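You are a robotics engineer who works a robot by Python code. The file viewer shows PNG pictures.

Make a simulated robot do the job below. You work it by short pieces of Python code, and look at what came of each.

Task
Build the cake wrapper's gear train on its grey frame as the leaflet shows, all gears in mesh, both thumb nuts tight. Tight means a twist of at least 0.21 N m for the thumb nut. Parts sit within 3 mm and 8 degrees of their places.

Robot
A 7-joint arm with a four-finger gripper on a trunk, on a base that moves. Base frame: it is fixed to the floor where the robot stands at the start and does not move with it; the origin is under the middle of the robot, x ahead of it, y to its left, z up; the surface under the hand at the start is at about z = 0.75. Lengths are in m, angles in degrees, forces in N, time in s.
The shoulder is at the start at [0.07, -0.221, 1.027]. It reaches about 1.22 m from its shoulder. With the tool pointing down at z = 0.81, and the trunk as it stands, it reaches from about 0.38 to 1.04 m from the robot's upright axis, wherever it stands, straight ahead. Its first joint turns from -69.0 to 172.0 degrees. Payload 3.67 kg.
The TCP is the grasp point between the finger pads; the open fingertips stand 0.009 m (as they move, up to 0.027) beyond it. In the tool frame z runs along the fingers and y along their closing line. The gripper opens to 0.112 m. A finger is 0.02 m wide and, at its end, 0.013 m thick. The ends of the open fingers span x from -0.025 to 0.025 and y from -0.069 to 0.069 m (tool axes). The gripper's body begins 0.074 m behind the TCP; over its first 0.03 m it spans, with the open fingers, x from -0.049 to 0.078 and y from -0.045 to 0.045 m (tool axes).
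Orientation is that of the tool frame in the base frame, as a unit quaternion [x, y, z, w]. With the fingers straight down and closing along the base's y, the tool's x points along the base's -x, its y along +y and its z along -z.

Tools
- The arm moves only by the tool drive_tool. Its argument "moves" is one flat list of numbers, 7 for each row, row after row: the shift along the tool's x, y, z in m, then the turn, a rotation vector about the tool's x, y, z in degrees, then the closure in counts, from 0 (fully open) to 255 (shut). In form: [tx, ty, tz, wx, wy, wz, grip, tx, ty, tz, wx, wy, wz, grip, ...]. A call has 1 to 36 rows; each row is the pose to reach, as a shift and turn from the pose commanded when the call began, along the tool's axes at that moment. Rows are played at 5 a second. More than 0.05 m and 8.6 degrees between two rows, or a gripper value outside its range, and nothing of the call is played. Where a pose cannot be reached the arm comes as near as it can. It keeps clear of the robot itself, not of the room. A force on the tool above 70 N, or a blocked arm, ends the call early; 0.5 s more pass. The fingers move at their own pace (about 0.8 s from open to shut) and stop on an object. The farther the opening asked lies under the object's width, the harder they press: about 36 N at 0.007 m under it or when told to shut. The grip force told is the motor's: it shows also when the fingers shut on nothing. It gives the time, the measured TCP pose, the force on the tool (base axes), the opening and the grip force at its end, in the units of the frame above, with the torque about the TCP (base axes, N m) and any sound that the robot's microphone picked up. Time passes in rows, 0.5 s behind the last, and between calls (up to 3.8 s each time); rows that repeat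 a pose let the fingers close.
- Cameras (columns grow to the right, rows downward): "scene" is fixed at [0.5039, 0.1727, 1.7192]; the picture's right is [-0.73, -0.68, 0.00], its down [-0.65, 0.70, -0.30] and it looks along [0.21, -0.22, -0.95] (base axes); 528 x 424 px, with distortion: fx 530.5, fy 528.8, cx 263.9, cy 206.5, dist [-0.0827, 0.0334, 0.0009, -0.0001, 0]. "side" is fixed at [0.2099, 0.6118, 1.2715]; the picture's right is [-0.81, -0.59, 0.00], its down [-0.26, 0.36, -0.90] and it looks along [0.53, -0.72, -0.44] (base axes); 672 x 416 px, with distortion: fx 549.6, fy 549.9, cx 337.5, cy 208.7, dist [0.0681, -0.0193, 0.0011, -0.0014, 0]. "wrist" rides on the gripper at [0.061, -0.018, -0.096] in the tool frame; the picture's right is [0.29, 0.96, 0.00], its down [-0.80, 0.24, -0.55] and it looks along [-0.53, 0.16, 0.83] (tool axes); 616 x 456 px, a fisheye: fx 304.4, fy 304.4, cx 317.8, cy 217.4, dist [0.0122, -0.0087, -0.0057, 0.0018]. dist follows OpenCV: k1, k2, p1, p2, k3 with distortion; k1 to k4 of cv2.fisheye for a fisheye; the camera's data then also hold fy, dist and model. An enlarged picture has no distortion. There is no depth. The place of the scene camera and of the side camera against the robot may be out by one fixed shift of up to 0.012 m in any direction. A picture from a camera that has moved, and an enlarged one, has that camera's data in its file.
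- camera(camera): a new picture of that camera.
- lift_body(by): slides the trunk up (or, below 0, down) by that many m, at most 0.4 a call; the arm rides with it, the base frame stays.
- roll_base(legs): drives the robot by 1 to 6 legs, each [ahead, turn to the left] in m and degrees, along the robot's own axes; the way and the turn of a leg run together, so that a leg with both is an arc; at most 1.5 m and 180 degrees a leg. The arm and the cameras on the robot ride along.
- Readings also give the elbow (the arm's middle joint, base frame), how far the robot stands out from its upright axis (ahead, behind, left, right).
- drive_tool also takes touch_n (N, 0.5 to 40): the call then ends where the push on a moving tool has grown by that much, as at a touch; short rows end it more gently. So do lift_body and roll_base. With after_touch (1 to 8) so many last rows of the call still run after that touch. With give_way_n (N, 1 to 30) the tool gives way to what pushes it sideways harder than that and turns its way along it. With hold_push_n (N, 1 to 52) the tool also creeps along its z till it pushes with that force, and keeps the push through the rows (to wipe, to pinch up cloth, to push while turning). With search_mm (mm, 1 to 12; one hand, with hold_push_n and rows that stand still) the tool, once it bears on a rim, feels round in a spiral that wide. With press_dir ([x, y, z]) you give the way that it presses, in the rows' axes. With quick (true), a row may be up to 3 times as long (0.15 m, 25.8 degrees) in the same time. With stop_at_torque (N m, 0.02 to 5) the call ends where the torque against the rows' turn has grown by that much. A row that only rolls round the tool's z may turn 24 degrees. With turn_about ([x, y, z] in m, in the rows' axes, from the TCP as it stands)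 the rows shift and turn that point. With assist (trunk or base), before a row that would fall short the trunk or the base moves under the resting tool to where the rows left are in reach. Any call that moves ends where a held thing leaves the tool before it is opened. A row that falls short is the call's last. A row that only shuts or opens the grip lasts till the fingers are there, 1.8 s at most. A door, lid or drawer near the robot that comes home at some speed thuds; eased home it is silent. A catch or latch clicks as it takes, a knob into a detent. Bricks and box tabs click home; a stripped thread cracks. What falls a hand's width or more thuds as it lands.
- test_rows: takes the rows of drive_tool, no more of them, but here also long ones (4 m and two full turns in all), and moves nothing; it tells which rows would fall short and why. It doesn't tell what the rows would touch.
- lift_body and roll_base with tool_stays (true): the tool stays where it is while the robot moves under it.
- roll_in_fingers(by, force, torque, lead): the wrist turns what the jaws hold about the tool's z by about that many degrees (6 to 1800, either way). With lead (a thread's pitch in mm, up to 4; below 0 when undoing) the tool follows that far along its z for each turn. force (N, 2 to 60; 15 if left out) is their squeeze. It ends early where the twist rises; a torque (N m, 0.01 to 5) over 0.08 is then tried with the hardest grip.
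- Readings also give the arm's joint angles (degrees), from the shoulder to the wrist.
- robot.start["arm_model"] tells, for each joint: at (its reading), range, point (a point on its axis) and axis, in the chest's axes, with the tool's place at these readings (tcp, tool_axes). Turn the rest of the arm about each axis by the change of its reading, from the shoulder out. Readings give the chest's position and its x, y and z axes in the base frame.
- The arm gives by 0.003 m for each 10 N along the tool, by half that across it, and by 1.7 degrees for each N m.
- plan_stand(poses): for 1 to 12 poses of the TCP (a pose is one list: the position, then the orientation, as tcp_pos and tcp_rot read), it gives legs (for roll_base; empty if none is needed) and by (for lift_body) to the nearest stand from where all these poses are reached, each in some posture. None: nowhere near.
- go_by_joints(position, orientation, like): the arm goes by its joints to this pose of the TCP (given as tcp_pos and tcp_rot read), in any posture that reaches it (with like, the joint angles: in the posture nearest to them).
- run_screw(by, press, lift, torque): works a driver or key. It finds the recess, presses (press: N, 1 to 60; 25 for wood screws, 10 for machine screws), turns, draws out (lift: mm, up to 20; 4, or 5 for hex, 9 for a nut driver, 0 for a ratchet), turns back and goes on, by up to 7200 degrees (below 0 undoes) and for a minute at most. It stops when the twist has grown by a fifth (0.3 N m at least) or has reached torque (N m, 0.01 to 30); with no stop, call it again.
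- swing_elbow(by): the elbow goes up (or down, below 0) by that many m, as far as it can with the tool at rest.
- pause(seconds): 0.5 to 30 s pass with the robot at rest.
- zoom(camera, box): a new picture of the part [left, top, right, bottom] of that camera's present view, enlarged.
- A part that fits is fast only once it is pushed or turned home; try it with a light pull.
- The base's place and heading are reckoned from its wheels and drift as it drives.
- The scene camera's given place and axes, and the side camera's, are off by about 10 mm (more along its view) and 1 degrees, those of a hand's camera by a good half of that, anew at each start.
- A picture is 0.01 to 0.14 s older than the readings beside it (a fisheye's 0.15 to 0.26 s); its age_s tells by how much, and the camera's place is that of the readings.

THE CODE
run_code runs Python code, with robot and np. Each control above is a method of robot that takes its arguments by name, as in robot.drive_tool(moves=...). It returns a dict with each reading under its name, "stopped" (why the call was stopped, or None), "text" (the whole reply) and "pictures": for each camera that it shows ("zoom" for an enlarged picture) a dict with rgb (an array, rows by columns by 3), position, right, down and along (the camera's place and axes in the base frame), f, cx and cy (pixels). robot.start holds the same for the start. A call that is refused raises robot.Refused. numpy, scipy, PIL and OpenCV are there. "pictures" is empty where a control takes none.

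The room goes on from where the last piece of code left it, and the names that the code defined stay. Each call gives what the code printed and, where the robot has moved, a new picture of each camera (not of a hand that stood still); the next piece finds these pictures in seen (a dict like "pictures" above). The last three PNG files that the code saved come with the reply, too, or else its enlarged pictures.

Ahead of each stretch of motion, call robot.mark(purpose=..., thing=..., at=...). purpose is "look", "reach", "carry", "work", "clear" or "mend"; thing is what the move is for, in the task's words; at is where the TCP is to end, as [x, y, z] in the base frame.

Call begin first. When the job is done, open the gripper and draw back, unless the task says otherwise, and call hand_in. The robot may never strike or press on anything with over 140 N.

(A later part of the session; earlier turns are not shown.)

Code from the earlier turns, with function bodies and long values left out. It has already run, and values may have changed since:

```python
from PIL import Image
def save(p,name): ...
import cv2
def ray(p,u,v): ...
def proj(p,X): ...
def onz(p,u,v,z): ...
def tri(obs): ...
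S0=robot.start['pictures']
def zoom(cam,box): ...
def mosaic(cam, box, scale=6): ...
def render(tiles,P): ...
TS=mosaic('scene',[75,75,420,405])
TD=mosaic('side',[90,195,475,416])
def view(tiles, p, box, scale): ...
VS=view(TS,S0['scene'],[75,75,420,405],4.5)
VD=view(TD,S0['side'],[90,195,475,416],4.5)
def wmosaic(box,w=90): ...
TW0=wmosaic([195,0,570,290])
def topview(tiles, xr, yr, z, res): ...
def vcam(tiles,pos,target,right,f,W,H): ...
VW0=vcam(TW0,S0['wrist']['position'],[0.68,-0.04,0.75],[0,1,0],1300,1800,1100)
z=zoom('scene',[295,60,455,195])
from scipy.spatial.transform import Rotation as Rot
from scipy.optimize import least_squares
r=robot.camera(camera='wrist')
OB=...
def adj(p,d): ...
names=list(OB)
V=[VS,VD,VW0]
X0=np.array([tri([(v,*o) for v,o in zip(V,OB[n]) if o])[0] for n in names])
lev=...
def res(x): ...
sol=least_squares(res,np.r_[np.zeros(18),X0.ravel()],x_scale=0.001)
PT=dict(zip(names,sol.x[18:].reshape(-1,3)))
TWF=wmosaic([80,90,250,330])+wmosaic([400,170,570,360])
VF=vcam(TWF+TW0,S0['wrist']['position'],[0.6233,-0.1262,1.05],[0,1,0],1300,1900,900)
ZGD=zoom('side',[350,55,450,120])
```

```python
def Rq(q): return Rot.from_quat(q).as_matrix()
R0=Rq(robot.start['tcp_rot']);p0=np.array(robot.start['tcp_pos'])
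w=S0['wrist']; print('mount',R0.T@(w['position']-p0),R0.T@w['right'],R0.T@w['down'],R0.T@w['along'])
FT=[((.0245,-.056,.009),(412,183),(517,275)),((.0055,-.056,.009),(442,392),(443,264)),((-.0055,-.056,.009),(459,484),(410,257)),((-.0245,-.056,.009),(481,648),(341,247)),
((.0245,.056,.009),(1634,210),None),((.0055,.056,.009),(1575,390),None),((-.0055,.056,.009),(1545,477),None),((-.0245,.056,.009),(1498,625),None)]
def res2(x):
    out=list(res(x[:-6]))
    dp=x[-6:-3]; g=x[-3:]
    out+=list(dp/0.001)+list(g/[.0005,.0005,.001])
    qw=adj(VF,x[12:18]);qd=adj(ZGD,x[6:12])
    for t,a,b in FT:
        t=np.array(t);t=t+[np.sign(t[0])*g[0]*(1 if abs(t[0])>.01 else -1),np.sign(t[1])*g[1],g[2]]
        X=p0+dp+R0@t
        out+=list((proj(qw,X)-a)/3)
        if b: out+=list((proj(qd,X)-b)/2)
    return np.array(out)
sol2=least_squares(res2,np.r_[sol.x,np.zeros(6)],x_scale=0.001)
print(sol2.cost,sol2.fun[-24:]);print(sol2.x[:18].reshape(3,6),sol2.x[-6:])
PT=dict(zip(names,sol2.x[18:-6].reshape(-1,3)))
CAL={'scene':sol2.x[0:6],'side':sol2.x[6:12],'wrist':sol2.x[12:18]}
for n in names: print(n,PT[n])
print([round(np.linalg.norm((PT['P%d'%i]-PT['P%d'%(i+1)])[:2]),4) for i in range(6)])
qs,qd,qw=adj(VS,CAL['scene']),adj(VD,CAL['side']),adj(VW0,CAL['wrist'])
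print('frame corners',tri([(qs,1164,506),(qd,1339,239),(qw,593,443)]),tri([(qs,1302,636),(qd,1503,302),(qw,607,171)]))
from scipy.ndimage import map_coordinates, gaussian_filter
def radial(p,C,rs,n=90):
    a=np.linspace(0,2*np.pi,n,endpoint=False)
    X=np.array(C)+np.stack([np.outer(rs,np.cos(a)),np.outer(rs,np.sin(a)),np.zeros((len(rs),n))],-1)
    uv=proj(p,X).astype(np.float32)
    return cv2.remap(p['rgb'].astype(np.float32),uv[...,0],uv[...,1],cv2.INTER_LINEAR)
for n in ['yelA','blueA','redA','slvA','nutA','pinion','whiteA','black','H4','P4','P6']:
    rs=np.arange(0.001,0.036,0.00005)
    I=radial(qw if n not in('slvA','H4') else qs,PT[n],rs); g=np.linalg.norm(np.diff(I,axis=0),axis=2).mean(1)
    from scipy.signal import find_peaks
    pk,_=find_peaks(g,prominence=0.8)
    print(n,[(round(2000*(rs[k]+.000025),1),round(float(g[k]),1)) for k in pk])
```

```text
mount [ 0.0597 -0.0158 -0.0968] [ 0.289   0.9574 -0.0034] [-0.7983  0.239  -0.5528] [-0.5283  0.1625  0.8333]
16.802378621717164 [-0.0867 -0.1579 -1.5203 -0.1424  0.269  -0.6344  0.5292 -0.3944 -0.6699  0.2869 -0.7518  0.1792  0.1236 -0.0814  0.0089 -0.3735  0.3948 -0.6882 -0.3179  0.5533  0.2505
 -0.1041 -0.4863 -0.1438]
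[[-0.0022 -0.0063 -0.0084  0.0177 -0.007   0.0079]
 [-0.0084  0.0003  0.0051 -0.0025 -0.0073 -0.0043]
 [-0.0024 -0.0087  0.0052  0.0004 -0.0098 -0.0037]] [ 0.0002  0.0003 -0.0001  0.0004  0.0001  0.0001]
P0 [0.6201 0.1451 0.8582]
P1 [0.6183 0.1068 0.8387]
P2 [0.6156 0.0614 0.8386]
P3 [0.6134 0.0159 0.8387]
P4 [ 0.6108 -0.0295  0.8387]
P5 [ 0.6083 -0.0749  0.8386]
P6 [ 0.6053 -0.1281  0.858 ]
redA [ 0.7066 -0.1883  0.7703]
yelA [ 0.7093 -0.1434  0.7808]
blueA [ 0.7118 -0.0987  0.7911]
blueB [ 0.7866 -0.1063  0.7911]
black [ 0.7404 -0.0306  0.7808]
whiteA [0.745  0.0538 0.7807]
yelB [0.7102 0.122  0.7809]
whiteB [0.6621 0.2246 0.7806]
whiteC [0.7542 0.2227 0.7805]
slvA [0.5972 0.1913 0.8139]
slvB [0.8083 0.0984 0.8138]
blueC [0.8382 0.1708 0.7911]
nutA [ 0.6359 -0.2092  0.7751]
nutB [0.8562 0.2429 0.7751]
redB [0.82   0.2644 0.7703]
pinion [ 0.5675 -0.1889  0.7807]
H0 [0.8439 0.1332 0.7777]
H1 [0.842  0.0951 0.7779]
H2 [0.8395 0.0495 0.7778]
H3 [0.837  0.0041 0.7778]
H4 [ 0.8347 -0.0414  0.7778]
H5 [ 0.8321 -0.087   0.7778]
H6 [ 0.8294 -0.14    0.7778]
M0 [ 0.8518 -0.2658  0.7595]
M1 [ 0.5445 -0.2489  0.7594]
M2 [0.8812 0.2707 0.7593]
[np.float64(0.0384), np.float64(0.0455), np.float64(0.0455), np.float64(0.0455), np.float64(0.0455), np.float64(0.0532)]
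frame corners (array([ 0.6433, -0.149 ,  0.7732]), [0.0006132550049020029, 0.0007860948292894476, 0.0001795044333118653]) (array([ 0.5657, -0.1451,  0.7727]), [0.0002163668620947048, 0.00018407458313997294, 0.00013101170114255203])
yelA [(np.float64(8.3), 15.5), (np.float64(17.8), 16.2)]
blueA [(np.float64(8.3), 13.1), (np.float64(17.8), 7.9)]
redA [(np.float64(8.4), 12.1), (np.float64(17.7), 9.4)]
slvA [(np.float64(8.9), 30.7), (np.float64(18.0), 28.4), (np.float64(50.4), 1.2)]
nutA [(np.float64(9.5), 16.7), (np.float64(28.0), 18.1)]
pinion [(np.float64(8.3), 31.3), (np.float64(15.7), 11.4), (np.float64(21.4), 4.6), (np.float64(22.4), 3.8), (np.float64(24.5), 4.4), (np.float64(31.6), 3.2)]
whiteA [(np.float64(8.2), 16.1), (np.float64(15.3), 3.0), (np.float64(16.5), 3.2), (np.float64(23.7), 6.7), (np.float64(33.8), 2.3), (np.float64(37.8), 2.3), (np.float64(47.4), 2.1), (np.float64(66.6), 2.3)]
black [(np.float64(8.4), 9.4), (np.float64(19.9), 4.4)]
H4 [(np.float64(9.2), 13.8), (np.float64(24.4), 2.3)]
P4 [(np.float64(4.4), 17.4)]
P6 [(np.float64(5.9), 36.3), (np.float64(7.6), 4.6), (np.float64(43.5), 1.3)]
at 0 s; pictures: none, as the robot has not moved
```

```python
from scipy.spatial.transform import Slerp
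U=(PT['P0']-PT['P6'])*[1,1,0];U/=np.linalg.norm(U); YF=np.degrees(np.arctan2(U[1],U[0]))-90
print('frame yaw',YF)
def Ryaw(a):
    # a=0: tool x along base -y, fingers down; a>0 turns counter-clockwise seen from above
    return Rot.from_euler('z',a,degrees=True).as_matrix()@np.array([[0,-1,0],[-1,0,0],[0,0,-1.]])
def yaw_of(R): return np.degrees(np.arctan2(R[0,0],-R[1,0]))
cmd=dict(p=np.array([0.6234,-0.1252,1.060]),R=np.diag([-1.,1,-1]),g=0)
LOG=[]
def cnt(w): return float(np.clip(255*(1-w/0.112),0,255))
def mkrows(poses):
    rows=[]
    for p,R,g in poses:
        rows+=list(cmd['R'].T@(np.array(p)-cmd['p']))+list(Rot.from_matrix(cmd['R'].T@R).as_rotvec(degrees=True))+[float(g)]
    return [float(x) for x in rows]
def brief(r):
    print({k:r.get(k) for k in('stopped','clock','tcp_pos','wrist_force','ft_torque','opening','grasp_force')}, 'rot err',Rot.from_matrix(Rq(r['tcp_rot'])@cmd['R'].T).as_rotvec(degrees=True).round(2),'pos err mm',((np.array(r['tcp_pos'])-cmd['p'])*1000).round(1))
def play(poses,**kw):
    global last
    r=robot.drive_tool(moves=mkrows(poses),**kw)
    cmd['p'],cmd['R'],cmd['g']=np.array(poses[-1][0],float),poses[-1][1],poses[-1][2]
    last=r;LOG.append((dict(cmd),{k:v for k,v in r.items() if k!='pictures'}));brief(r)
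    return r
def curve(pts,rad):
    pts=[np.array(p,float) for p in pts];out=[pts[0]]
    for i in range(1,len(pts)-1):
        a,b,c=pts[i-1],pts[i],pts[i+1]
        ra=rad[i-1] if np.ndim(rad) else rad
        l1=np.linalg.norm(b-a);l2=np.linalg.norm(c-b)
        if l1<1e-6 or l2<1e-6: continue
        r1=min(ra,l1*(1 if i==1 else .5));r2=min(ra,l2*(1 if i==len(pts)-2 else .5))
        s=b+(a-b)/l1*r1;e=b+(c-b)/l2*r2
        for t in np.linspace(0,1,15): out.append((1-t)**2*s+2*t*(1-t)*b+t*t*e)
    out.append(pts[-1]);out=np.array(out)
    s=np.r_[0,np.cumsum(np.linalg.norm(np.diff(out,axis=0),axis=1))]
    return out,s
def ease(t): return 0.5-0.5*np.cos(np.pi*np.clip(t,0,1))
def path(pts,R1=None,g1=None,rad=0.04,step=0.036,rwin=(0,1),gwin=(0,1),nmin=4,start=None):
    p0,Ra,g0=start if start else (cmd['p'],cmd['R'],cmd['g'])
    R1=Ra if R1 is None else R1; g1=g0 if g1 is None else g1
    C,s=curve([p0]+list(pts),rad);L=s[-1]
    rv=Rot.from_matrix(R1@Ra.T).as_rotvec()
    n=max(nmin,int(np.ceil(L*np.pi/2/step)))
    while True:
        t=np.arange(n+1)/n;e=ease(t)
        fr=ease((t-rwin[0])/(rwin[1]-rwin[0]))
        if np.degrees(np.linalg.norm(rv))*np.diff(fr).max()<8.2: break
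        n+=1
    fg=np.clip((t-gwin[0])/(gwin[1]-gwin[0]),0,1)
    return [(np.array([np.interp(e[k]*L,s,C[:,j]) for j in range(3)]),Rot.from_rotvec(rv*fr[k]).as_matrix()@Ra,g0+(g1-g0)*fg[k]) for k in range(1,n+1)]
tgt=np.r_[PT['redA'][:2],0.83]
ps=path([tgt+[0,0,0.06],tgt],Ryaw(YF),cnt(0.036),rwin=(0,.9),gwin=(0.1,.8))
print(len(ps),robot.test_rows(moves=mkrows(ps))['text'])
robot.mark(purpose='reach',thing='red spacer',at=[*PT['redA'][:2],0.788])
r=play(ps);print(r['text']);print(r['pictures'].keys())
```

```text
frame yaw -3.097355719837836
19 every row is in reach
{'stopped': None, 'clock': 4.2, 'tcp_pos': [0.7077, -0.1872, 0.8291], 'wrist_force': [0.2, 0.2, -0.1], 'ft_torque': [-0.01, -0.02, -0.01], 'opening': 0.0366, 'grasp_force': 0.0} rot err [-0.08  0.08 -0.14] pos err mm [ 1.1  1.1 -0.9]
clock: 4.2
tcp_pos: [0.7077, -0.1872, 0.8291]
tcp_rot: [-0.687, 0.727, 0.0, -0.001]
wrist_force: [0.2, 0.2, -0.1]
ft_torque: [-0.01, -0.02, -0.01]
opening: 0.0366
grasp_force: 0.0
joint angles: [138.9, 21.2, 22.4, 109.3, -45.4, -45.1, -46.6]
elbow: [0.4167, -0.3988, 1.3741]
joints allow a turn about the tool's z of: [190.0, -140.0]
trunk travel left (down, up): [-0.475, 0.365]
robot x, y, heading: [0.0006, -0.0003, 0.1]
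stands out: [0.778, 0.28, 0.3, 0.484]
chest position: [0.0008, 0.0001, 1.0257]
chest axes: [[1.0, 0.0, -0.0002], [0.0, 1.0, 0.0003], [0.0002, -0.0003, 1.0]]
dict_keys([])
at 4 s; pictures: scene, wrist, side
```

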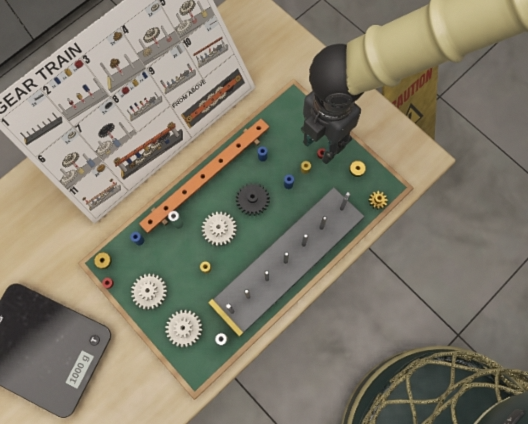

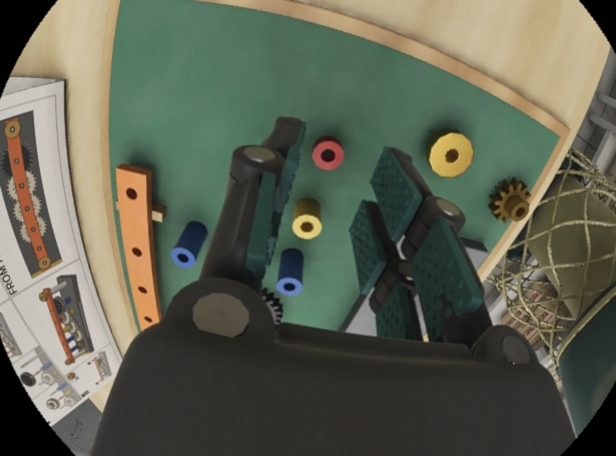

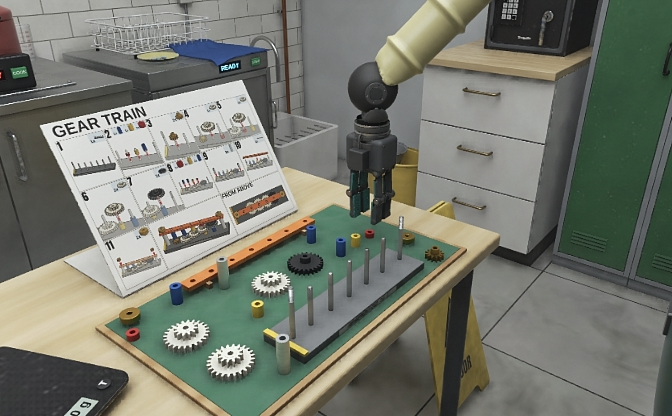

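```python
w=seen['wrist'];R1=Rq(last['tcp_rot']);p1=np.array(last['tcp_pos'])
print('mount',R1.T@(w['position']-p1),R1.T@w['right'],R1.T@w['down'],R1.T@w['along'])
print('mount vs cmd',cmd['R'].T@(w['position']-cmd['p']),cmd['R'].T@w['right'],cmd['R'].T@w['down'],cmd['R'].T@w['along'])
W1=w
TW1=wmosaic([100,60,560,330])
VW1=vcam(TW1,w['position'],PT['yelA']+[-0.02,-0.01,0],[-1,0,0],850,1900,1000)
save(VW1,'w.png')
ZD1=zoom('side',[318,160,430,245]);save(ZD1,'a.png')
ZS1=zoom('scene',[280,85,385,175]);save(ZS1,'b.png')
```

```text
mount [ 0.0606 -0.0166 -0.0955] [0.2856 0.9584 0.0005] [-0.7978  0.238  -0.554 ] [-0.5311  0.1578  0.8325]
mount vs cmd [ 0.0594 -0.0176 -0.0947] [ 0.2832  0.9591 -0.0012] [-0.7992  0.2352 -0.5532] [-0.5303  0.1576  0.8331]
at 4 s; pictures: w.png, a.png, b.png
```

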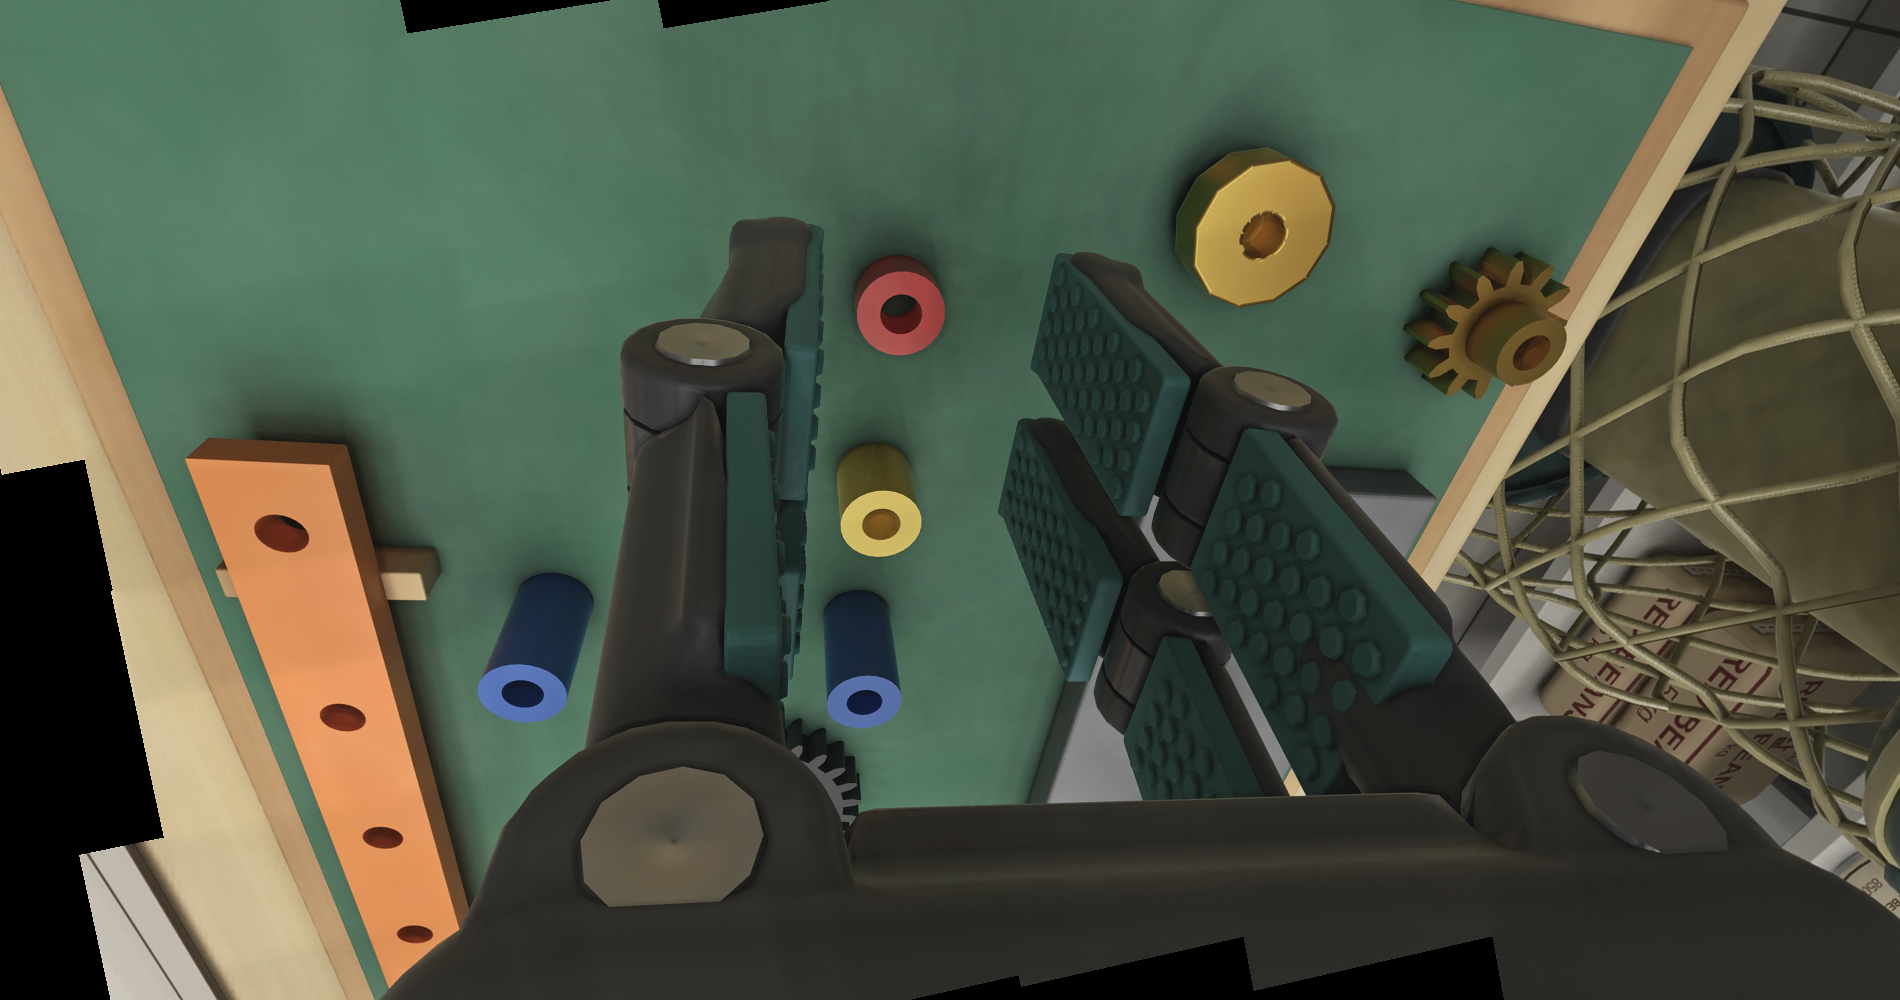

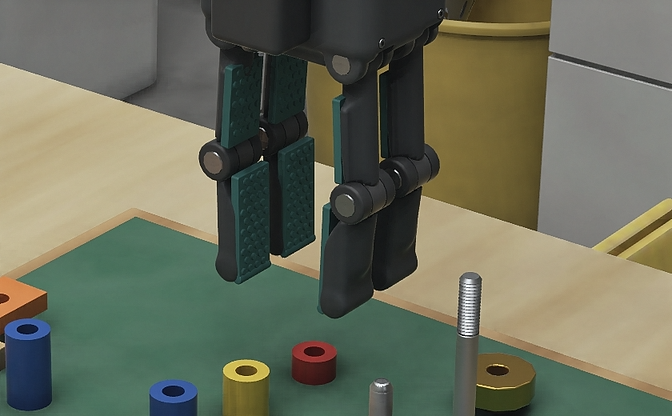

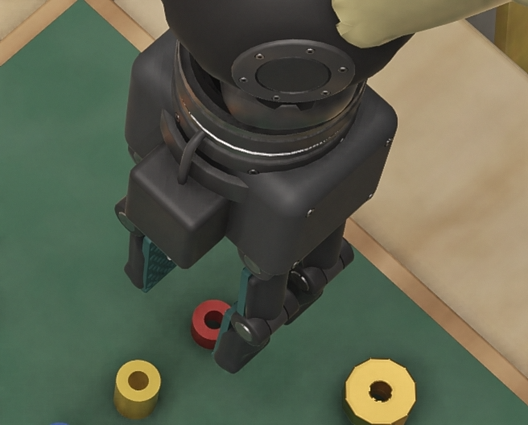

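```python
def axes(p): 
    M=np.stack([p['right'],p['down'],p['along']],1);u,_,vt=np.linalg.svd(M);return u@vt
def craw(v,u_,v_,base): # ray in the frame of the physical camera 'base'
    return axes(base).T@ray(v,u_,v_)
MR0=axes(dict(right=np.array([0.2873,0.9579,0]),down=np.array([-0.798,0.2385,-0.5534]),along=np.array([-0.530,0.160,0.833])));Mp0=np.array([0.061,-0.018,-0.096])
# observations: (camera key, point key, ray in camera frame, sigma in rad)
OBS=[]
for n in names:
    for key,v,base,o in zip(['scene','side',0],V,[S0['scene'],S0['side'],S0['wrist']],OB[n]):
        if o: OBS.append((key,n,craw(v,*o,base),0.7/v['f']))
for n,o in dict(redA=(900,313),yelA=(881,523),blueA=(864,701),blueB=(522,693),nutA=(1263,235),pinion=(1531,352),H6=(281,533),H5=(342,717),H4=(383,837),H3=(415,934),M1=(1692,47)).items():
    OBS.append((1,n,craw(VW1,*o,W1),0.8/850))
def addg(key,v,base,view,kind,sx,sy,o,s): OBS.append((key,(view,kind,sx,sy),craw(v,*o,base),s/v['f']))
for t,a,b in FT:
    kind='to' if abs(t[0])>.01 else 'ti'
    addg(0,VF,S0['wrist'],0,kind,np.sign(t[0]),np.sign(t[1]),a,4)
    if b: addg('side',ZGD,S0['side'],0,kind,np.sign(t[0]),np.sign(t[1]),b,2)
for k,sx,sy,o in [('to',1,1,(1056,255)),('ti',1,1,(1031,368)),('ti',-1,1,(1019,421)),('to',-1,1,(998,513)),('to',1,-1,(823,228)),('k',1,-1,(702,344)),('k',1,1,(1272,388)),('b',1,-1,(673,840)),('b',1,1,(1648,803))]:
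    addg(1,VW1,W1,1,k,sx,sy,o,3 if k!='k' else 1.5)
for k,sx,sy,o in [('to',-1,-1,(237,283)),('ti',-1,-1,(271,266)),('ti',1,-1,(284,257)),('to',1,-1,(315,241)),('k',-1,-1,(210,160)),('k',-1,1,(344,205)),('b',-1,1,(340,67))]:
    addg('side',ZD1,S0['side'],1,k,sx,sy,o,2 if k[0]=='t' else 1)
for k,sx,sy,o in [('k',1,1,(267,174)),('k',1,-1,(554,69))]: addg('side',ZGD,S0['side'],0,k,sx,sy,o,1)
for k,sx,sy,o in [('k',-1,1,(241,327)),('k',-1,-1,(121,217))]: addg('scene',ZS1,S0['scene'],1,k,sx,sy,o,1.5)
VIEWS=[dict(p=p0,R=R0,cam=S0['wrist'],w=0.1121,cp=None,cR=np.diag([-1.,1,-1])),dict(p=p1,R=R1,cam=W1,w=0.0366,cp=cmd['p'].copy(),cR=cmd['R'].copy())]
def rv(x): return Rot.from_rotvec(x).as_matrix()
def lg(R): return Rot.from_matrix(R).as_rotvec()
G0=np.array([.0245,.0055,0,.0255,.008,.05,.0255,.02,-.08, .009,.027])  # tip x out, x in, dy, knuckle x, dy, dz, base x,y,z, tip z views
def unpack(x):
    c={}
    for i,k in enumerate(['scene','side']): c[k]=(S0[k]['position']+x[6*i:6*i+3],rv(x[6*i+3:6*i+6])@axes(S0[k]))
    Mp=Mp0+x[12:15];MR=rv(x[15:18])@MR0
    T=[(v['p']+x[18+6*i:21+6*i],rv(x[21+6*i:24+6*i])@v['R']) for i,v in enumerate(VIEWS)]
    for i,(p,R) in enumerate(T): c[i]=(p+R@Mp,R@MR)
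    k=18+6*len(VIEWS);G=x[k:k+11];X=dict(zip(names,x[k+11:].reshape(-1,3)))
    return c,Mp,MR,T,G,X
def res3(x):
    c,Mp,MR,T,G,X=unpack(x);out=[]
    for key,n,d,s in OBS:
        if isinstance(n,str): Y=X[n]
        else:
            i,k,sx,sy=n;w=VIEWS[i]['w']/2+G[2];zt=G[9+i]
            t={'to':[sx*G[0],sy*w,zt],'ti':[sx*G[1],sy*w,zt],'k':[sx*G[3],sy*(w+G[4]),zt-G[5]],'b':[sx*G[6],sy*G[7],G[8]]}[k]
            Y=T[i][0]+T[i][1]@t
        e=c[key][1].T@(Y-c[key][0]);out.append((e/np.linalg.norm(e)-d)/s)
    out+=[x[0:3]/.01,x[3:6]/.015,x[6:9]/.01,x[9:12]/.015,x[12:15]/.005,x[15:18]/.01,(G-G0)/[.0005,.0005,.0005,.003,.01,.02,.003,.01,.02,.0005,.003],[(G[3]-G[6])/.001]]
    for i,v in enumerate(VIEWS):
        p,R=T[i]
        out+=[(p-v['p'])/.0007,lg(R@v['R'].T)/.002,(p+R@Mp0-v['cam']['position'])/.0008,lg(R@MR0@axes(v['cam']).T)/.003,lg(R@v['cR'].T)/.003]
    for l in lev:
        z=np.array([X[n][2] for n in l]);out.append((z-z.mean())/0.0002)
    return np.concatenate(out)
x0=np.r_[CAL['scene'],CAL['side'],np.zeros(18),G0,np.array([PT[n] for n in names]).ravel()]
s3=least_squares(res3,x0,x_scale=0.001,loss='soft_l1',f_scale=2)
c,Mp,MR,T,G,X=unpack(s3.x)
print(s3.cost,s3.x[:30].reshape(5,6),G,Mp,sep='\n')
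e=np.linalg.norm(s3.fun[:3*len(OBS)].reshape(-1,3),axis=1)
print([(OBS[i][0],OBS[i][1],round(e[i],1)) for i in np.argsort(-e)[:8]])
print('tool now',T[1][0],'vs cmd',(T[1][0]-cmd['p'])*1000,np.degrees(lg(T[1][1]@cmd['R'].T)))
for n in names: print(n,X[n])
print([round(np.linalg.norm((X['P%d'%i]-X['P%d'%(i+1)])[:2]),4) for i in range(6)])
```

```text
55.83585519984868
[[-0.0035 -0.0029 -0.0045  0.0176 -0.007   0.0077]
 [-0.0115  0.0064  0.0065 -0.0025 -0.0074 -0.0043]
 [ 0.0018 -0.0066 -0.0071 -0.0017 -0.008   0.0022]
 [ 0.0002  0.0017 -0.0002  0.0007  0.0011  0.0005]
 [-0.0002 -0.0002  0.0003  0.0002 -0.0003 -0.0002]]
[ 0.025   0.0051  0.0004  0.0266  0.0127  0.0492  0.0266  0.0281 -0.0777  0.0091  0.0267]
[ 0.0628 -0.0246 -0.1031]
[('scene', (1, 'k', -1, -1), np.float64(4.4)), ('scene', (1, 'k', -1, 1), np.float64(3.6)), ('side', (1, 'k', -1, -1), np.float64(2.3)), ('side', (0, 'to', np.float64(1.0), np.float64(-1.0)), np.float64(2.3)), (1, (1, 'k', 1, 1), np.float64(2.0)), ('side', (1, 'b', -1, 1), np.float64(1.8)), (0, 'redA', np.float64(1.5)), ('side', (0, 'ti', np.float64(-1.0), np.float64(-1.0)), np.float64(1.4))]
tool now [ 0.7075 -0.1874  0.8294] vs cmd [ 0.8983  0.875  -0.6313] [-0.0688  0.0675 -0.1569]
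P0 [0.6196 0.1484 0.857 ]
P1 [0.6177 0.1098 0.8374]
P2 [0.6151 0.0641 0.8373]
P3 [0.6128 0.0184 0.8374]
P4 [ 0.6102 -0.0273  0.8374]
P5 [ 0.6077 -0.073   0.8373]
P6 [ 0.6048 -0.1265  0.8568]
redA [ 0.707  -0.1871  0.7684]
yelA [ 0.7094 -0.142   0.779 ]
blueA [ 0.7119 -0.097   0.7894]
blueB [ 0.7871 -0.1045  0.7895]
black [ 0.7406 -0.0285  0.7792]
whiteA [0.7452 0.0565 0.779 ]
yelB [0.7102 0.1251 0.7792]
whiteB [0.6618 0.2283 0.7789]
whiteC [0.7545 0.2264 0.7789]
slvA [0.5965 0.1948 0.8124]
slvB [0.809  0.1013 0.8123]
blueC [0.839  0.1742 0.7895]
nutA [ 0.6356 -0.2082  0.7731]
nutB [0.8573 0.2467 0.7731]
redB [0.8208 0.2683 0.7684]
pinion [ 0.5667 -0.1878  0.779 ]
H0 [0.8447 0.1363 0.7761]
H1 [0.8427 0.0979 0.7762]
H2 [0.8402 0.0521 0.7761]
H3 [0.8378 0.0065 0.7762]
H4 [ 0.8354 -0.0393  0.7761]
H5 [ 0.8329 -0.0852  0.7761]
H6 [ 0.83   -0.1385  0.7761]
M0 [ 0.8526 -0.265   0.7578]
M1 [ 0.5434 -0.2481  0.7578]
M2 [0.8822 0.2747 0.7577]
[np.float64(0.0386), np.float64(0.0458), np.float64(0.0458), np.float64(0.0458), np.float64(0.0458), np.float64(0.0535)]
at 4 s; pictures: none, as the robot has not moved
```

```python
PT={k:v.copy() for k,v in X.items()}
FIX={k:c[k] for k in('scene','side')};HE=(Mp.copy(),MR.copy())
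ZM=0.7578
def tipz(w): return -0.0777+0.0492+np.sqrt(0.0553**2-(w/2+0.0131-0.0281)**2)
def setcam(p,pos,M):
    q=dict(p);q['position']=np.array(pos);q['right'],q['down'],q['along']=M.T.copy();return q
def camof(cam,T=None):
    return FIX[cam] if cam!='wrist' else (T[0]+T[1]@HE[0],T[1]@HE[1])
def zoomat(cam,C,half,T=None,minw=None):
    pos,M=camof(cam,T);base=setcam(S0[cam],pos,M)
    W,H={'side':(672,416),'scene':(528,424),'wrist':(616,456)}[cam]
    uv=proj(base,C);d=np.linalg.norm(C-pos);h=half/d*base['f']
    if not(4<uv[0]<W-4 and 4<uv[1]<H-4) or (C-pos)@M[:,2]<0.02: return None
    hw=max(h,(W/12 if cam!='wrist' else 36));hh=max(h,H/12) if cam!='wrist' else hw
    x0=np.clip(uv[0]-hw,0,W-2*hw);y0=np.clip(uv[1]-hh,0,H-2*hh)
    z=zoom(cam,[x0,y0,x0+2*hw,y0+2*hh]);return setcam(z,pos,M)
def rect(p,C,half,res=0.0001):
    n=int(round(half/res));g=np.arange(-n,n+1)*res
    gx,gy=np.meshgrid(g,g,indexing='ij')
    uv=proj(p,np.stack([C[0]+gx,C[1]+gy,np.full_like(gx,C[2])],-1)).astype(np.float32)
    return cv2.remap(p['rgb'],uv[...,0],uv[...,1],cv2.INTER_CUBIC,borderMode=cv2.BORDER_REPLICATE)
def circfit(p,C,radii,search=0.003,res=0.0001):
    half=max(radii)+search+0.0015;I=rect(p,C,half,res);n=I.shape[0]//2
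    J=np.sqrt(gaussian_filter(I.astype(np.float32),(1.2,1.2,0))+4)*16
    gx=np.gradient(J,axis=0);gy=np.gradient(J,axis=1)
    a=np.linspace(0,2*np.pi,72,endpoint=False);m=int(search/res);sc=np.zeros((2*m+1,2*m+1))
    for r in radii:
        for t in a:
            i=n+int(round(r/res*np.cos(t)));j=n+int(round(r/res*np.sin(t)))
            sl=(slice(i-m,i+m+1),slice(j-m,j+m+1))
            sc+=np.minimum(np.linalg.norm(gx[sl]*np.cos(t)+gy[sl]*np.sin(t),axis=2),5)
    c0=np.array(np.unravel_index(sc.argmax(),sc.shape))-m+n
    E=[]
    for k,r in enumerate(radii):
        rs=r/res+np.arange(-6,6.01,.25)
        for t in a:
            xs=c0[0]+rs*np.cos(t);ys=c0[1]+rs*np.sin(t)
            g=np.linalg.norm([map_coordinates(gx[...,q],[xs,ys],order=1)*np.cos(t)+map_coordinates(gy[...,q],[xs,ys],order=1)*np.sin(t) for q in range(3)],axis=0)
            b=g.argmax()
            if 0<b<len(rs)-1 and g[b]>2.0:
                wv=np.clip(g-0.7*g[b],0,None);rr=(wv*rs).sum()/wv.sum()
                E.append((k,c0[0]+rr*np.cos(t),c0[1]+rr*np.sin(t)))
    E=np.array(E)
    if len(E)<20: return None
    k=E[:,0].astype(int);rr=np.array(radii)/res
    f=lambda x:np.r_[np.hypot(E[:,1]-x[0],E[:,2]-x[1])-x[2:][k],(x[2:]-rr)*0.5]
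    s=least_squares(f,np.r_[c0,rr],loss='cauchy',f_scale=0.6)
    q=(np.abs(s.fun[:len(E)])<1.0).sum()/(72*len(radii))
    Y=np.array(C)+np.r_[(s.x[:2]-n)*res,0]
    I=I.copy()
    for r in s.x[2:]:
        for t in a[::2]:
            ii,jj=int(round(s.x[0]+r*np.cos(t))),int(round(s.x[1]+r*np.sin(t)))
            if 0<=ii<I.shape[0] and 0<=jj<I.shape[1]: I[ii,jj]=(255,0,255)
    return dict(X=Y,q=q,r=s.x[2:]*res,img=I,d=axes(p).T@(Y-p['position'])/np.linalg.norm(Y-p['position']))
RAD={}
for n in names:
    if n[:3] in('red','yel','blu'): RAD[n]=[.0042,.009]
    elif n[:3]=='slv': RAD[n]=[.0045,.009]
    elif n[:3]=='whi': RAD[n]=[.0042]
    elif n=='black': RAD[n]=[.0042,.010]
    elif n=='pinion': RAD[n]=[.0042,.008]
    elif n[0]=='H': RAD[n]=[.0046]
    elif n in('P0','P6'): RAD[n]=[.003]
    elif n[0]=='P': RAD[n]=[.0022]
    elif n[:3]=='nut': RAD[n]=[.0047,.0141]
ACT=set(RAD)
def sheet(ims,name='s.png',cols=6,sz=240):
    from PIL import ImageDraw
    rows=(len(ims)+cols-1)//cols;S=Image.new('RGB',(cols*sz,max(rows,1)*sz))
    for i,(t,I) in enumerate(ims):
        im=Image.fromarray(I).resize((sz,sz),Image.LANCZOS);ImageDraw.Draw(im).text((3,3),t,fill=(255,255,255));S.paste(im,((i%cols)*sz,(i//cols)*sz))
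    S.save(name)
def measure(T,cam='wrist',which=None,qmin=0.6,search=0.003):
    out={}
    for n in (which or sorted(ACT)):
        pos,M=camof(cam,T);v=PT[n]-pos
        if cam=='wrist':
            if -v[2]/np.linalg.norm(v)<0.42: continue
            uv=proj(setcam(S0[cam],pos,M),PT[n])
            if uv[1]>335 and 100<uv[0]<560: continue
        z=zoomat(cam,PT[n],max(RAD[n])+0.008,T)
        if z is None: continue
        f=circfit(z,PT[n],RAD[n],search)
        if f and f['q']>=qmin: out[n]=f
    return out
def locate(show=False,T0=None,search=0.003):
    T0=T0 or (np.array(last['tcp_pos']),Rq(last['tcp_rot']))
    m=measure(T0,search=search);ns=list(m)
    def f(x):
        T=(T0[0]+x[:3],rv(x[3:])@T0[1]);pos,M=camof('wrist',T);o=[]
        for n in ns:
            v=PT[n]-pos;L=np.linalg.norm(v);o.append((M.T@v/L-m[n]['d'])*L/(0.00012 if n[0]!='P' else 0.0002))
        return np.concatenate(o+[x[:3]/0.0015,x[3:]/0.003])
    s=least_squares(f,np.zeros(6),x_scale=0.001,loss='soft_l1',f_scale=1.5)
    T=(T0[0]+s.x[:3],rv(s.x[3:])@T0[1])
    e=np.linalg.norm(s.fun[:-6].reshape(-1,3),axis=1)
    print('seen',{n:round(float(v),1) for n,v in zip(ns,e)})
    print('tool',T[0],'yaw %.2f'%yaw_of(T[1]),'tilt',np.degrees(T[1][:2,2]).round(2),'| vs cmd',((T[0]-cmd['p'])*1000).round(2),np.degrees(lg(T[1]@cmd['R'].T)).round(2),'| vs reading',((T[0]-last['tcp_pos'])*1000).round(2))
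    if show: sheet([('%s %.2f'%(n,m[n]['q']),m[n]['img']) for n in ns])
    return T,m
import time;t=time.time()
T1,m1=locate(True);print(time.time()-t)
for n in m1: print(n,m1[n]['r']*2000)
MS=measure(None,'scene',qmin=.5);MD=measure(None,'side',qmin=.4)
for n in sorted(ACT): print(n,[(((M_[n]['X']-PT[n])[:2]*1000).round(2),round(M_[n]['q'],2),(M_[n]['r']*2000).round(2)) if n in M_ else None for M_ in(MS,MD)])
```

```text
seen {'H3': 0.7, 'H4': 0.1, 'H5': 0.1, 'H6': 0.8, 'blueA': 0.5, 'blueB': 0.7, 'pinion': 0.8, 'redA': 0.5, 'yelA': 0.3}
tool [ 0.7076 -0.1876  0.8293] yaw -3.23 tilt [-0.03 -0.08] | vs cmd [ 0.92  0.67 -0.66] [-0.08  0.03 -0.14] | vs reading [-0.13 -0.39  0.24]
17.361706018447876
H3 [9.2492]
H4 [9.2769]
H5 [9.3113]
H6 [9.3354]
blueA [ 8.4495 18.0022]
blueB [ 8.4357 17.9792]
pinion [ 8.5041 15.9304]
redA [ 8.4743 17.9918]
yelA [ 8.4795 17.9993]
H0 [(array([ 0.26, -0.03]), np.float64(1.0), array([9.25])), (array([ 0.25, -0.06]), np.float64(0.97), array([9.25]))]
H1 [(array([ 0.21, -0.01]), np.float64(1.0), array([9.22])), (array([0.06, 0.11]), np.float64(0.96), array([9.21]))]
H2 [(array([ 0.25, -0.02]), np.float64(1.0), array([9.22])), (array([0.23, 0.02]), np.float64(0.93), array([9.24]))]
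H3 [(array([ 0.22, -0.19]), np.float64(1.0), array([9.22])), (array([ 0.14, -0.14]), np.float64(0.9), array([9.2]))]
H4 [(array([ 0.13, -0.15]), np.float64(1.0), array([9.22])), (array([ 0.17, -0.13]), np.float64(0.89), array([9.16]))]
H5 [(array([ 0.09, -0.13]), np.float64(1.0), array([9.2])), (array([ 0.08, -0.03]), np.float64(0.85), array([9.17]))]
H6 [(array([ 0.03, -0.24]), np.float64(1.0), array([9.23])), (array([ 0.11, -0.22]), np.float64(0.86), array([9.14]))]
P0 [(array([ 0.18, -0.02]), np.float64(1.0), array([6.14])), (array([-0.1 ,  0.38]), np.float64(0.92), array([5.99]))]
P1 [(array([-0.  ,  0.18]), np.float64(0.6), array([4.94])), (array([-0.26,  0.49]), np.float64(0.51), array([5.]))]
P2 [(array([0.19, 0.14]), np.float64(0.71), array([4.89])), (array([0.19, 0.22]), np.float64(0.46), array([4.96]))]
P3 [(array([-0.11,  0.12]), np.float64(0.74), array([4.83])), (array([-0.2 ,  0.31]), np.float64(0.5), array([4.98]))]
P4 [(array([0.06, 0.12]), np.float64(0.64), array([4.8])), (array([0.04, 0.19]), np.float64(0.5), array([4.99]))]
P5 [(array([0.19, 0.08]), np.float64(0.65), array([4.8])), (array([ 0.19, -0.03]), np.float64(0.44), array([4.9]))]
P6 [(array([ 0.21, -0.06]), np.float64(1.0), array([6.11])), (array([0.13, 0.08]), np.float64(0.58), array([5.94]))]
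black [(array([ 0.2, -0.1]), np.float64(0.94), array([ 8.33, 20.05])), (array([0.05, 0.1 ]), np.float64(0.78), array([ 8.4 , 20.01]))]
blueA [(array([ 0.08, -0.28]), np.float64(0.99), array([ 8.34, 18.06])), (array([ 0.17, -0.34]), np.float64(0.91), array([ 8.34, 18.02]))]
blueB [(array([ 0.17, -0.16]), np.float64(1.0), array([ 8.33, 18.06])), (array([ 0.32, -0.22]), np.float64(0.92), array([ 8.31, 18.08]))]
blueC [(array([0.2 , 0.17]), np.float64(1.0), array([ 8.32, 18.06])), (array([0.17, 0.09]), np.float64(0.81), array([ 8.4 , 17.97]))]
nutA [(array([0.  , 0.14]), np.float64(0.51), array([ 9.44, 28.5 ])), None]
nutB [(array([-0.21,  0.19]), np.float64(0.61), array([ 9.33, 28.45])), (array([ 0.37, -0.1 ]), np.float64(0.42), array([ 9.12, 28.54]))]
pinion [(array([ 0.06, -0.17]), np.float64(0.79), array([ 8.35, 16.17])), (array([ 0.14, -0.23]), np.float64(0.88), array([ 8.36, 15.9 ]))]
redA [(array([ 0.2 , -0.11]), np.float64(0.74), array([ 8.35, 18.1 ])), (array([ 0.23, -0.22]), np.float64(0.9), array([ 8.32, 18.05]))]
redB [(array([0.19, 0.34]), np.float64(0.93), array([ 8.34, 18.12])), (array([0.18, 0.16]), np.float64(0.99), array([ 8.39, 18.08]))]
slvA [(array([0.08, 0.04]), np.float64(0.99), array([ 8.86, 18.17])), (array([-0.01,  0.05]), np.float64(0.99), array([ 9.06, 18.05]))]
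slvB [(array([0.27, 0.17]), np.float64(0.97), array([ 8.93, 18.21])), (array([0.36, 0.08]), np.float64(0.94), array([ 8.99, 17.98]))]
whiteA [(array([ 0.18, -0.01]), np.float64(0.99), array([8.3])), (array([ 0.15, -0.06]), np.float64(0.99), array([8.34]))]
whiteB [(array([0.23, 0.16]), np.float64(1.0), array([8.29])), (array([ 0.13, -0.08]), np.float64(1.0), array([8.43]))]
whiteC [(array([ 0.22, -0.01]), np.float64(1.0), array([8.29])), (array([ 0.19, -0.15]), np.float64(0.99), array([8.4]))]
yelA [(array([ 0.22, -0.18]), np.float64(0.99), array([ 8.38, 18.13])), (array([ 0.22, -0.28]), np.float64(0.97), array([ 8.31, 18.13]))]
yelB [(array([ 0.18, -0.07]), np.float64(0.99), array([ 8.32, 18.15])), (array([-0.06,  0.06]), np.float64(0.98), array([ 8.37, 18.08]))]
at 4 s; pictures: s.png
```

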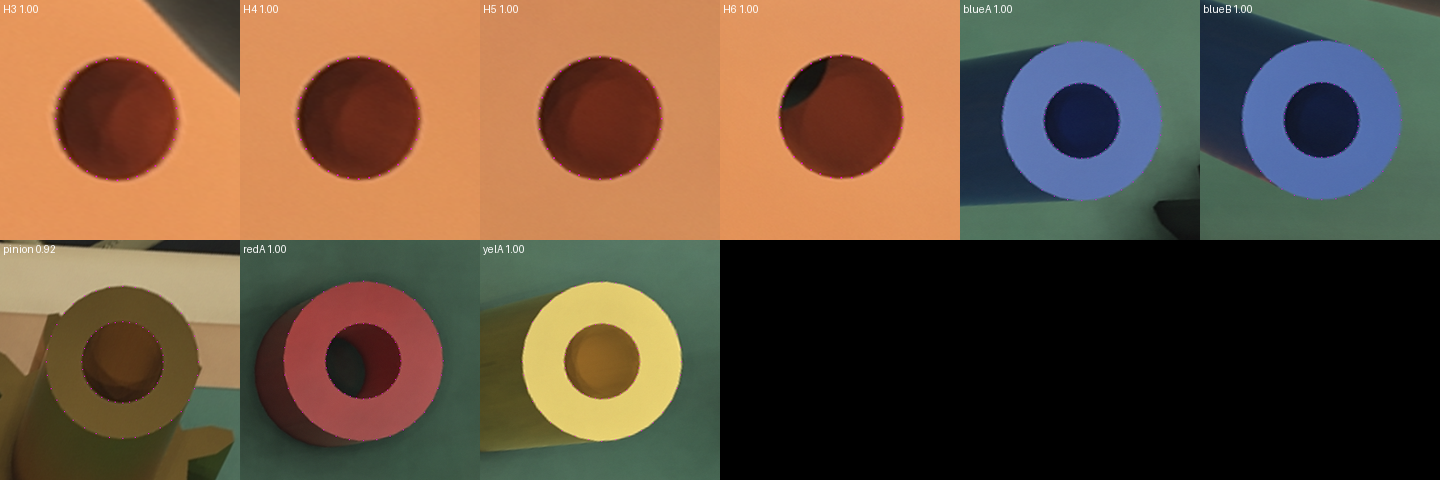

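```python
def putobs(key,n,d,s):
    global OBS
    OBS=[o for o in OBS if not(o[0]==key and o[1]==n)]+[(key,n,d,s)]
for key,M_ in(('scene',MS),('side',MD),(1,m1)):
    for n,f in M_.items():
        if n[:3]=='nut': continue
        L=np.linalg.norm(PT[n]-c[key][0]);putobs(key,n,f['d'],(0.00006 if n[0]!='P' else 0.00012)/L)
Rfix=c[0][1]@axes(S0['wrist']).T
v0=setcam(VW0,c[0][0],Rfix@axes(VW0))
for n in RAD:
    if OB[n][2] and n[:3]!='nut':
        f=circfit(v0,PT[n],RAD[n],0.001)
        if f and f['q']>0.6:
            d=f['X']-c[0][0];L=np.linalg.norm(d);putobs(0,n,c[0][1].T@d/L,(0.00008 if n[0]!='P' else 0.00015)/L)
OBS=[(a,b,d,s*(2.5 if isinstance(b,str) and b[0] in 'Mn' else 1)) for a,b,d,s in OBS]
s3=least_squares(res3,s3.x,x_scale=0.001,loss='soft_l1',f_scale=2)
c,Mp,MR,T,G,X=unpack(s3.x)
print(s3.cost,s3.x[:30].reshape(5,6),G,Mp,sep='\n')
PT={k:v.copy() for k,v in X.items()};FIX={k:c[k] for k in('scene','side')};HE=(Mp.copy(),MR.copy())
print([round(np.linalg.norm((X['P%d'%i]-X['P%d'%(i+1)])[:2]),5) for i in range(6)],PT['M0'],PT['redA'],T[1][0])
for n in names:
    if n[0]=='P': print(n,PT[n])
ZM=np.mean([PT['M%d'%i][2] for i in range(3)])
def sync(T): cmd['p']=T[0].copy();cmd['R']=T[1].copy()
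sync(T[1])
zg=ZM+0.0025+tipz(0.02)
tgt=np.r_[PT['redA'][:2],zg]
ps=path([tgt],Ryaw(YF),cnt(0.028),step=0.016)
ps+=[(tgt,Ryaw(YF),255)]
r=play(ps)
z=zoomat('side',PT['redA'],0.03);save(z,'a.png')
z=zoom('wrist',[230,110,410,290]);save(z,'w.png')
```

```text
48.467814313920755
[[-0.0021 -0.0025 -0.0045  0.0173 -0.0052  0.0077]
 [-0.0109  0.0066  0.0067 -0.0026 -0.0066 -0.0049]
 [ 0.0017 -0.0067 -0.0072 -0.0019 -0.0073  0.0018]
 [ 0.0003  0.0017 -0.0002  0.0011  0.0018  0.0004]
 [-0.0003 -0.0002  0.0003  0.0005 -0.0005  0.    ]]
[ 0.025   0.0051  0.0004  0.0267  0.0127  0.0492  0.0266  0.0281 -0.0779  0.0091  0.0266]
[ 0.0627 -0.0247 -0.1032]
[np.float64(0.03844), np.float64(0.04582), np.float64(0.04585), np.float64(0.04581), np.float64(0.04575), np.float64(0.05361)] [ 0.8521 -0.2647  0.7578] [ 0.7067 -0.1869  0.7687] [ 0.7074 -0.1874  0.8294]
P0 [0.6197 0.1485 0.8568]
P1 [0.6176 0.1102 0.8373]
P2 [0.6151 0.0644 0.8374]
P3 [0.6126 0.0186 0.8373]
P4 [ 0.6101 -0.0271  0.8374]
P5 [ 0.6076 -0.0728  0.8374]
P6 [ 0.6048 -0.1263  0.8568]
{'stopped': None, 'clock': 6.0, 'tcp_pos': [0.7052, -0.1851, 0.788], 'wrist_force': [-0.2, 1.0, -0.7], 'ft_torque': [0.01, -0.02, 0.0], 'opening': 0.014, 'grasp_force': 36.1} rot err [ 0.24 -0.09  0.18] pos err mm [-1.5  1.8  1.1]
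at 6 s; pictures: scene, wrist, side, a.png, w.png
```

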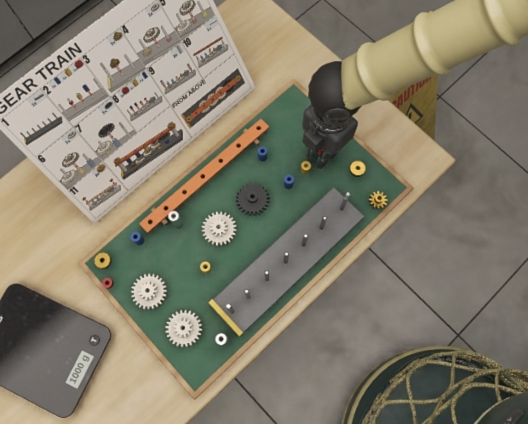

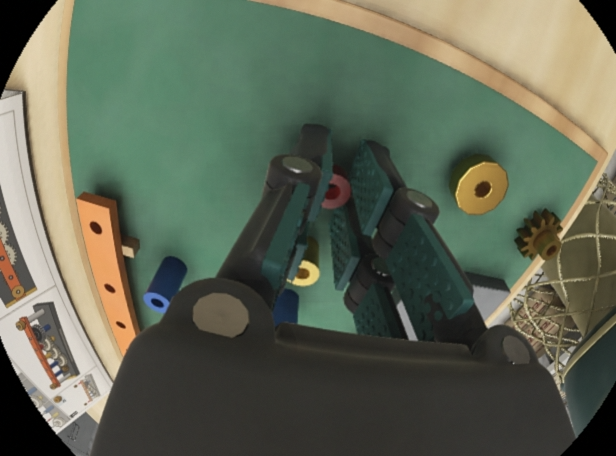

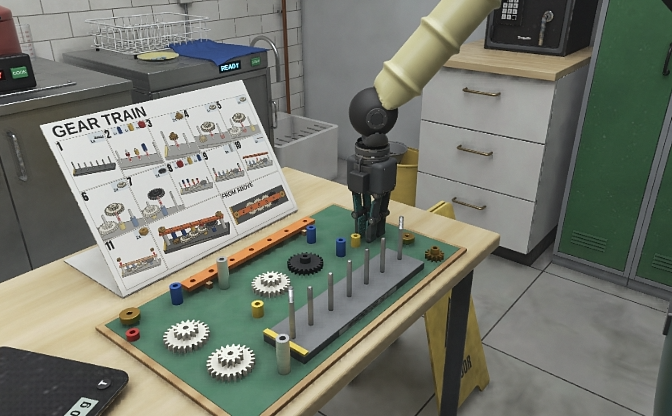

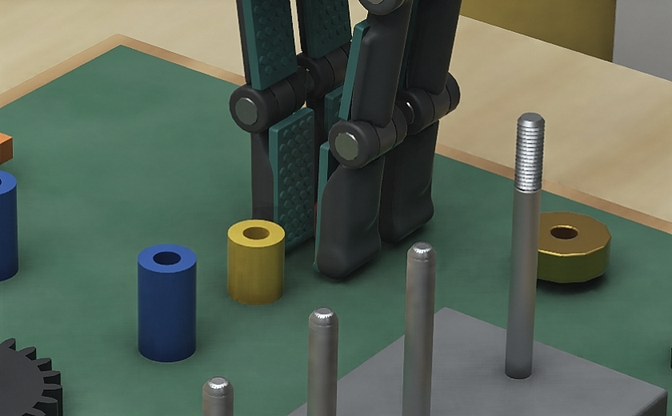

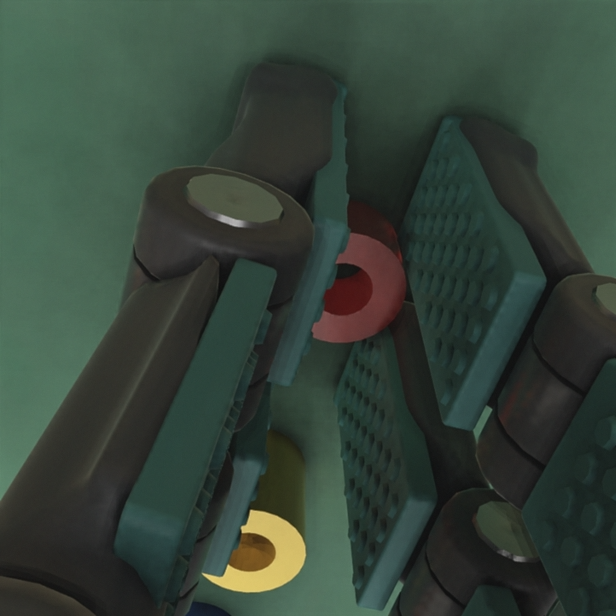

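```python
RAD['P1']=RAD['P2']=RAD['P3']=RAD['P4']=RAD['P5']=[.0024]
ACT-={'redA','nutA','nutB'}
T2,m2=locate(True)
def held(T,ztop,radii,name='h.png',search=0.003):
    # top circle of the held part, in tool axes; ztop = tool z of its top face
    Tt=(np.zeros(3),np.diag([1.,-1,-1]))
    C=np.array([0,0,-ztop]);z=zoomat('wrist',C,max(radii)+0.008,Tt)
    f=circfit(z,C,radii,search)
    Y=Tt[1].T@f['X'];print('held at (tool, mm)',(Y*1000).round(2),'q %.2f'%f['q'],'dia',(f['r']*2000).round(2))
    Image.fromarray(f['img']).resize((500,500)).save(name)
    return Y
H=held(T2,T2[0][2]-PT['redA'][2],RAD['redA'])
print(seen['wrist']['position']-Rq(last['tcp_rot'])@Mp0)
```

```text
seen {'H4': 0.1, 'H5': 0.3, 'H6': 0.2, 'blueB': 0.4, 'pinion': 0.1, 'yelA': 0.1}
tool [ 0.7058 -0.1862  0.7864] yaw -2.84 tilt [0.11 0.25] | vs cmd [-0.9   0.69 -0.45] [ 0.25 -0.11  0.25] | vs reading [ 0.62 -1.13 -1.58]
held at (tool, mm) [-0.48  0.57 17.73] q 0.58 dia [ 8.5 18. ]
[ 0.7074 -0.1864  0.7865]
at 6 s; pictures: s.png, h.png
```

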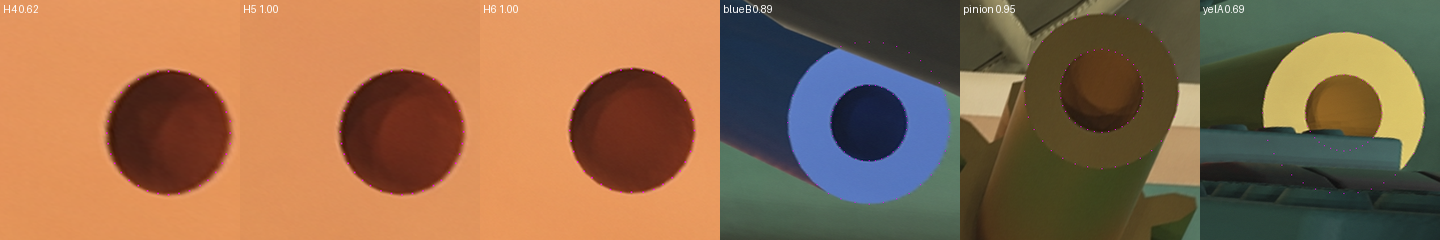

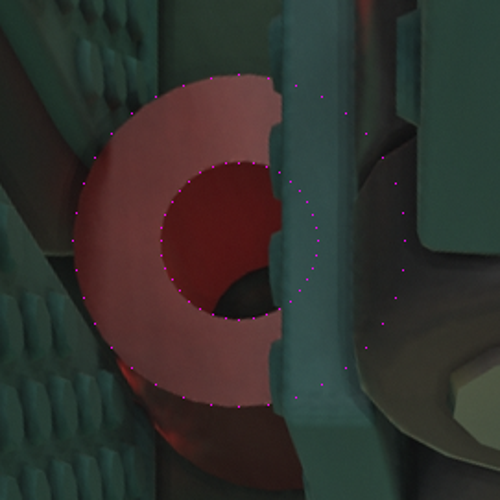

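```python
sync(T2)
HGT=dict(red=0.0108,yel=0.0214,blu=0.0319,whi=0.0213,bla=0.0213,pin=0.0213,slv=0.0546)
def above(pin,H,h,R,gap=0.003):
    return PT[pin]+[0,0,gap]-R@(H+[0,0,h])
Rg=Ryaw(YF)
tgt=above('P3',H,HGT['red'],Rg)
robot.mark(purpose='carry',thing='red spacer',at=[*tgt[:2],0.802])
ps=path([np.r_[cmd['p'][:2],0.895],np.r_[tgt[:2],0.895],tgt],Rg,rad=[0.05,0.02])
print(len(ps));r=play(ps)
T3,m3=locate(True)
H2=held(T3,H[2],RAD['redA'])
print('offset to pin',((T3[0]+T3[1]@(H2+[0,0,HGT['red']])-PT['P3'])*1000).round(2))
z=zoomat('side',PT['P3'],0.03);save(z,'a.png')
```

```text
15
{'stopped': None, 'clock': 9.3, 'tcp_pos': [0.6132, 0.0181, 0.8711], 'wrist_force': [-0.2, -0.5, -0.5], 'ft_torque': [0.01, -0.01, -0.01], 'opening': 0.014, 'grasp_force': 36.6} rot err [-0.08 -0.08  0.02] pos err mm [ 0.1 -0.   2.2]
seen {'H1': 0.4, 'H2': 0.2, 'H3': 0.7, 'H4': 0.3, 'P4': 0.9, 'black': 1.0, 'blueC': 0.5, 'slvB': 0.1, 'whiteA': 0.6, 'whiteC': 0.9, 'yelB': 0.0}
tool [0.6144 0.0181 0.8731] yaw -2.99 tilt [ 0.16 -0.06] | vs cmd [1.21 0.01 4.21] [-0.06 -0.16  0.11] | vs reading [1.15 0.02 1.97]
held at (tool, mm) [-0.48  0.55 17.73] q 0.58 dia [ 8.56 18.03]
offset to pin [ 1.3  -0.02  7.2 ]
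at 9 s; pictures: scene, wrist, side, s.png, h.png, a.png
```

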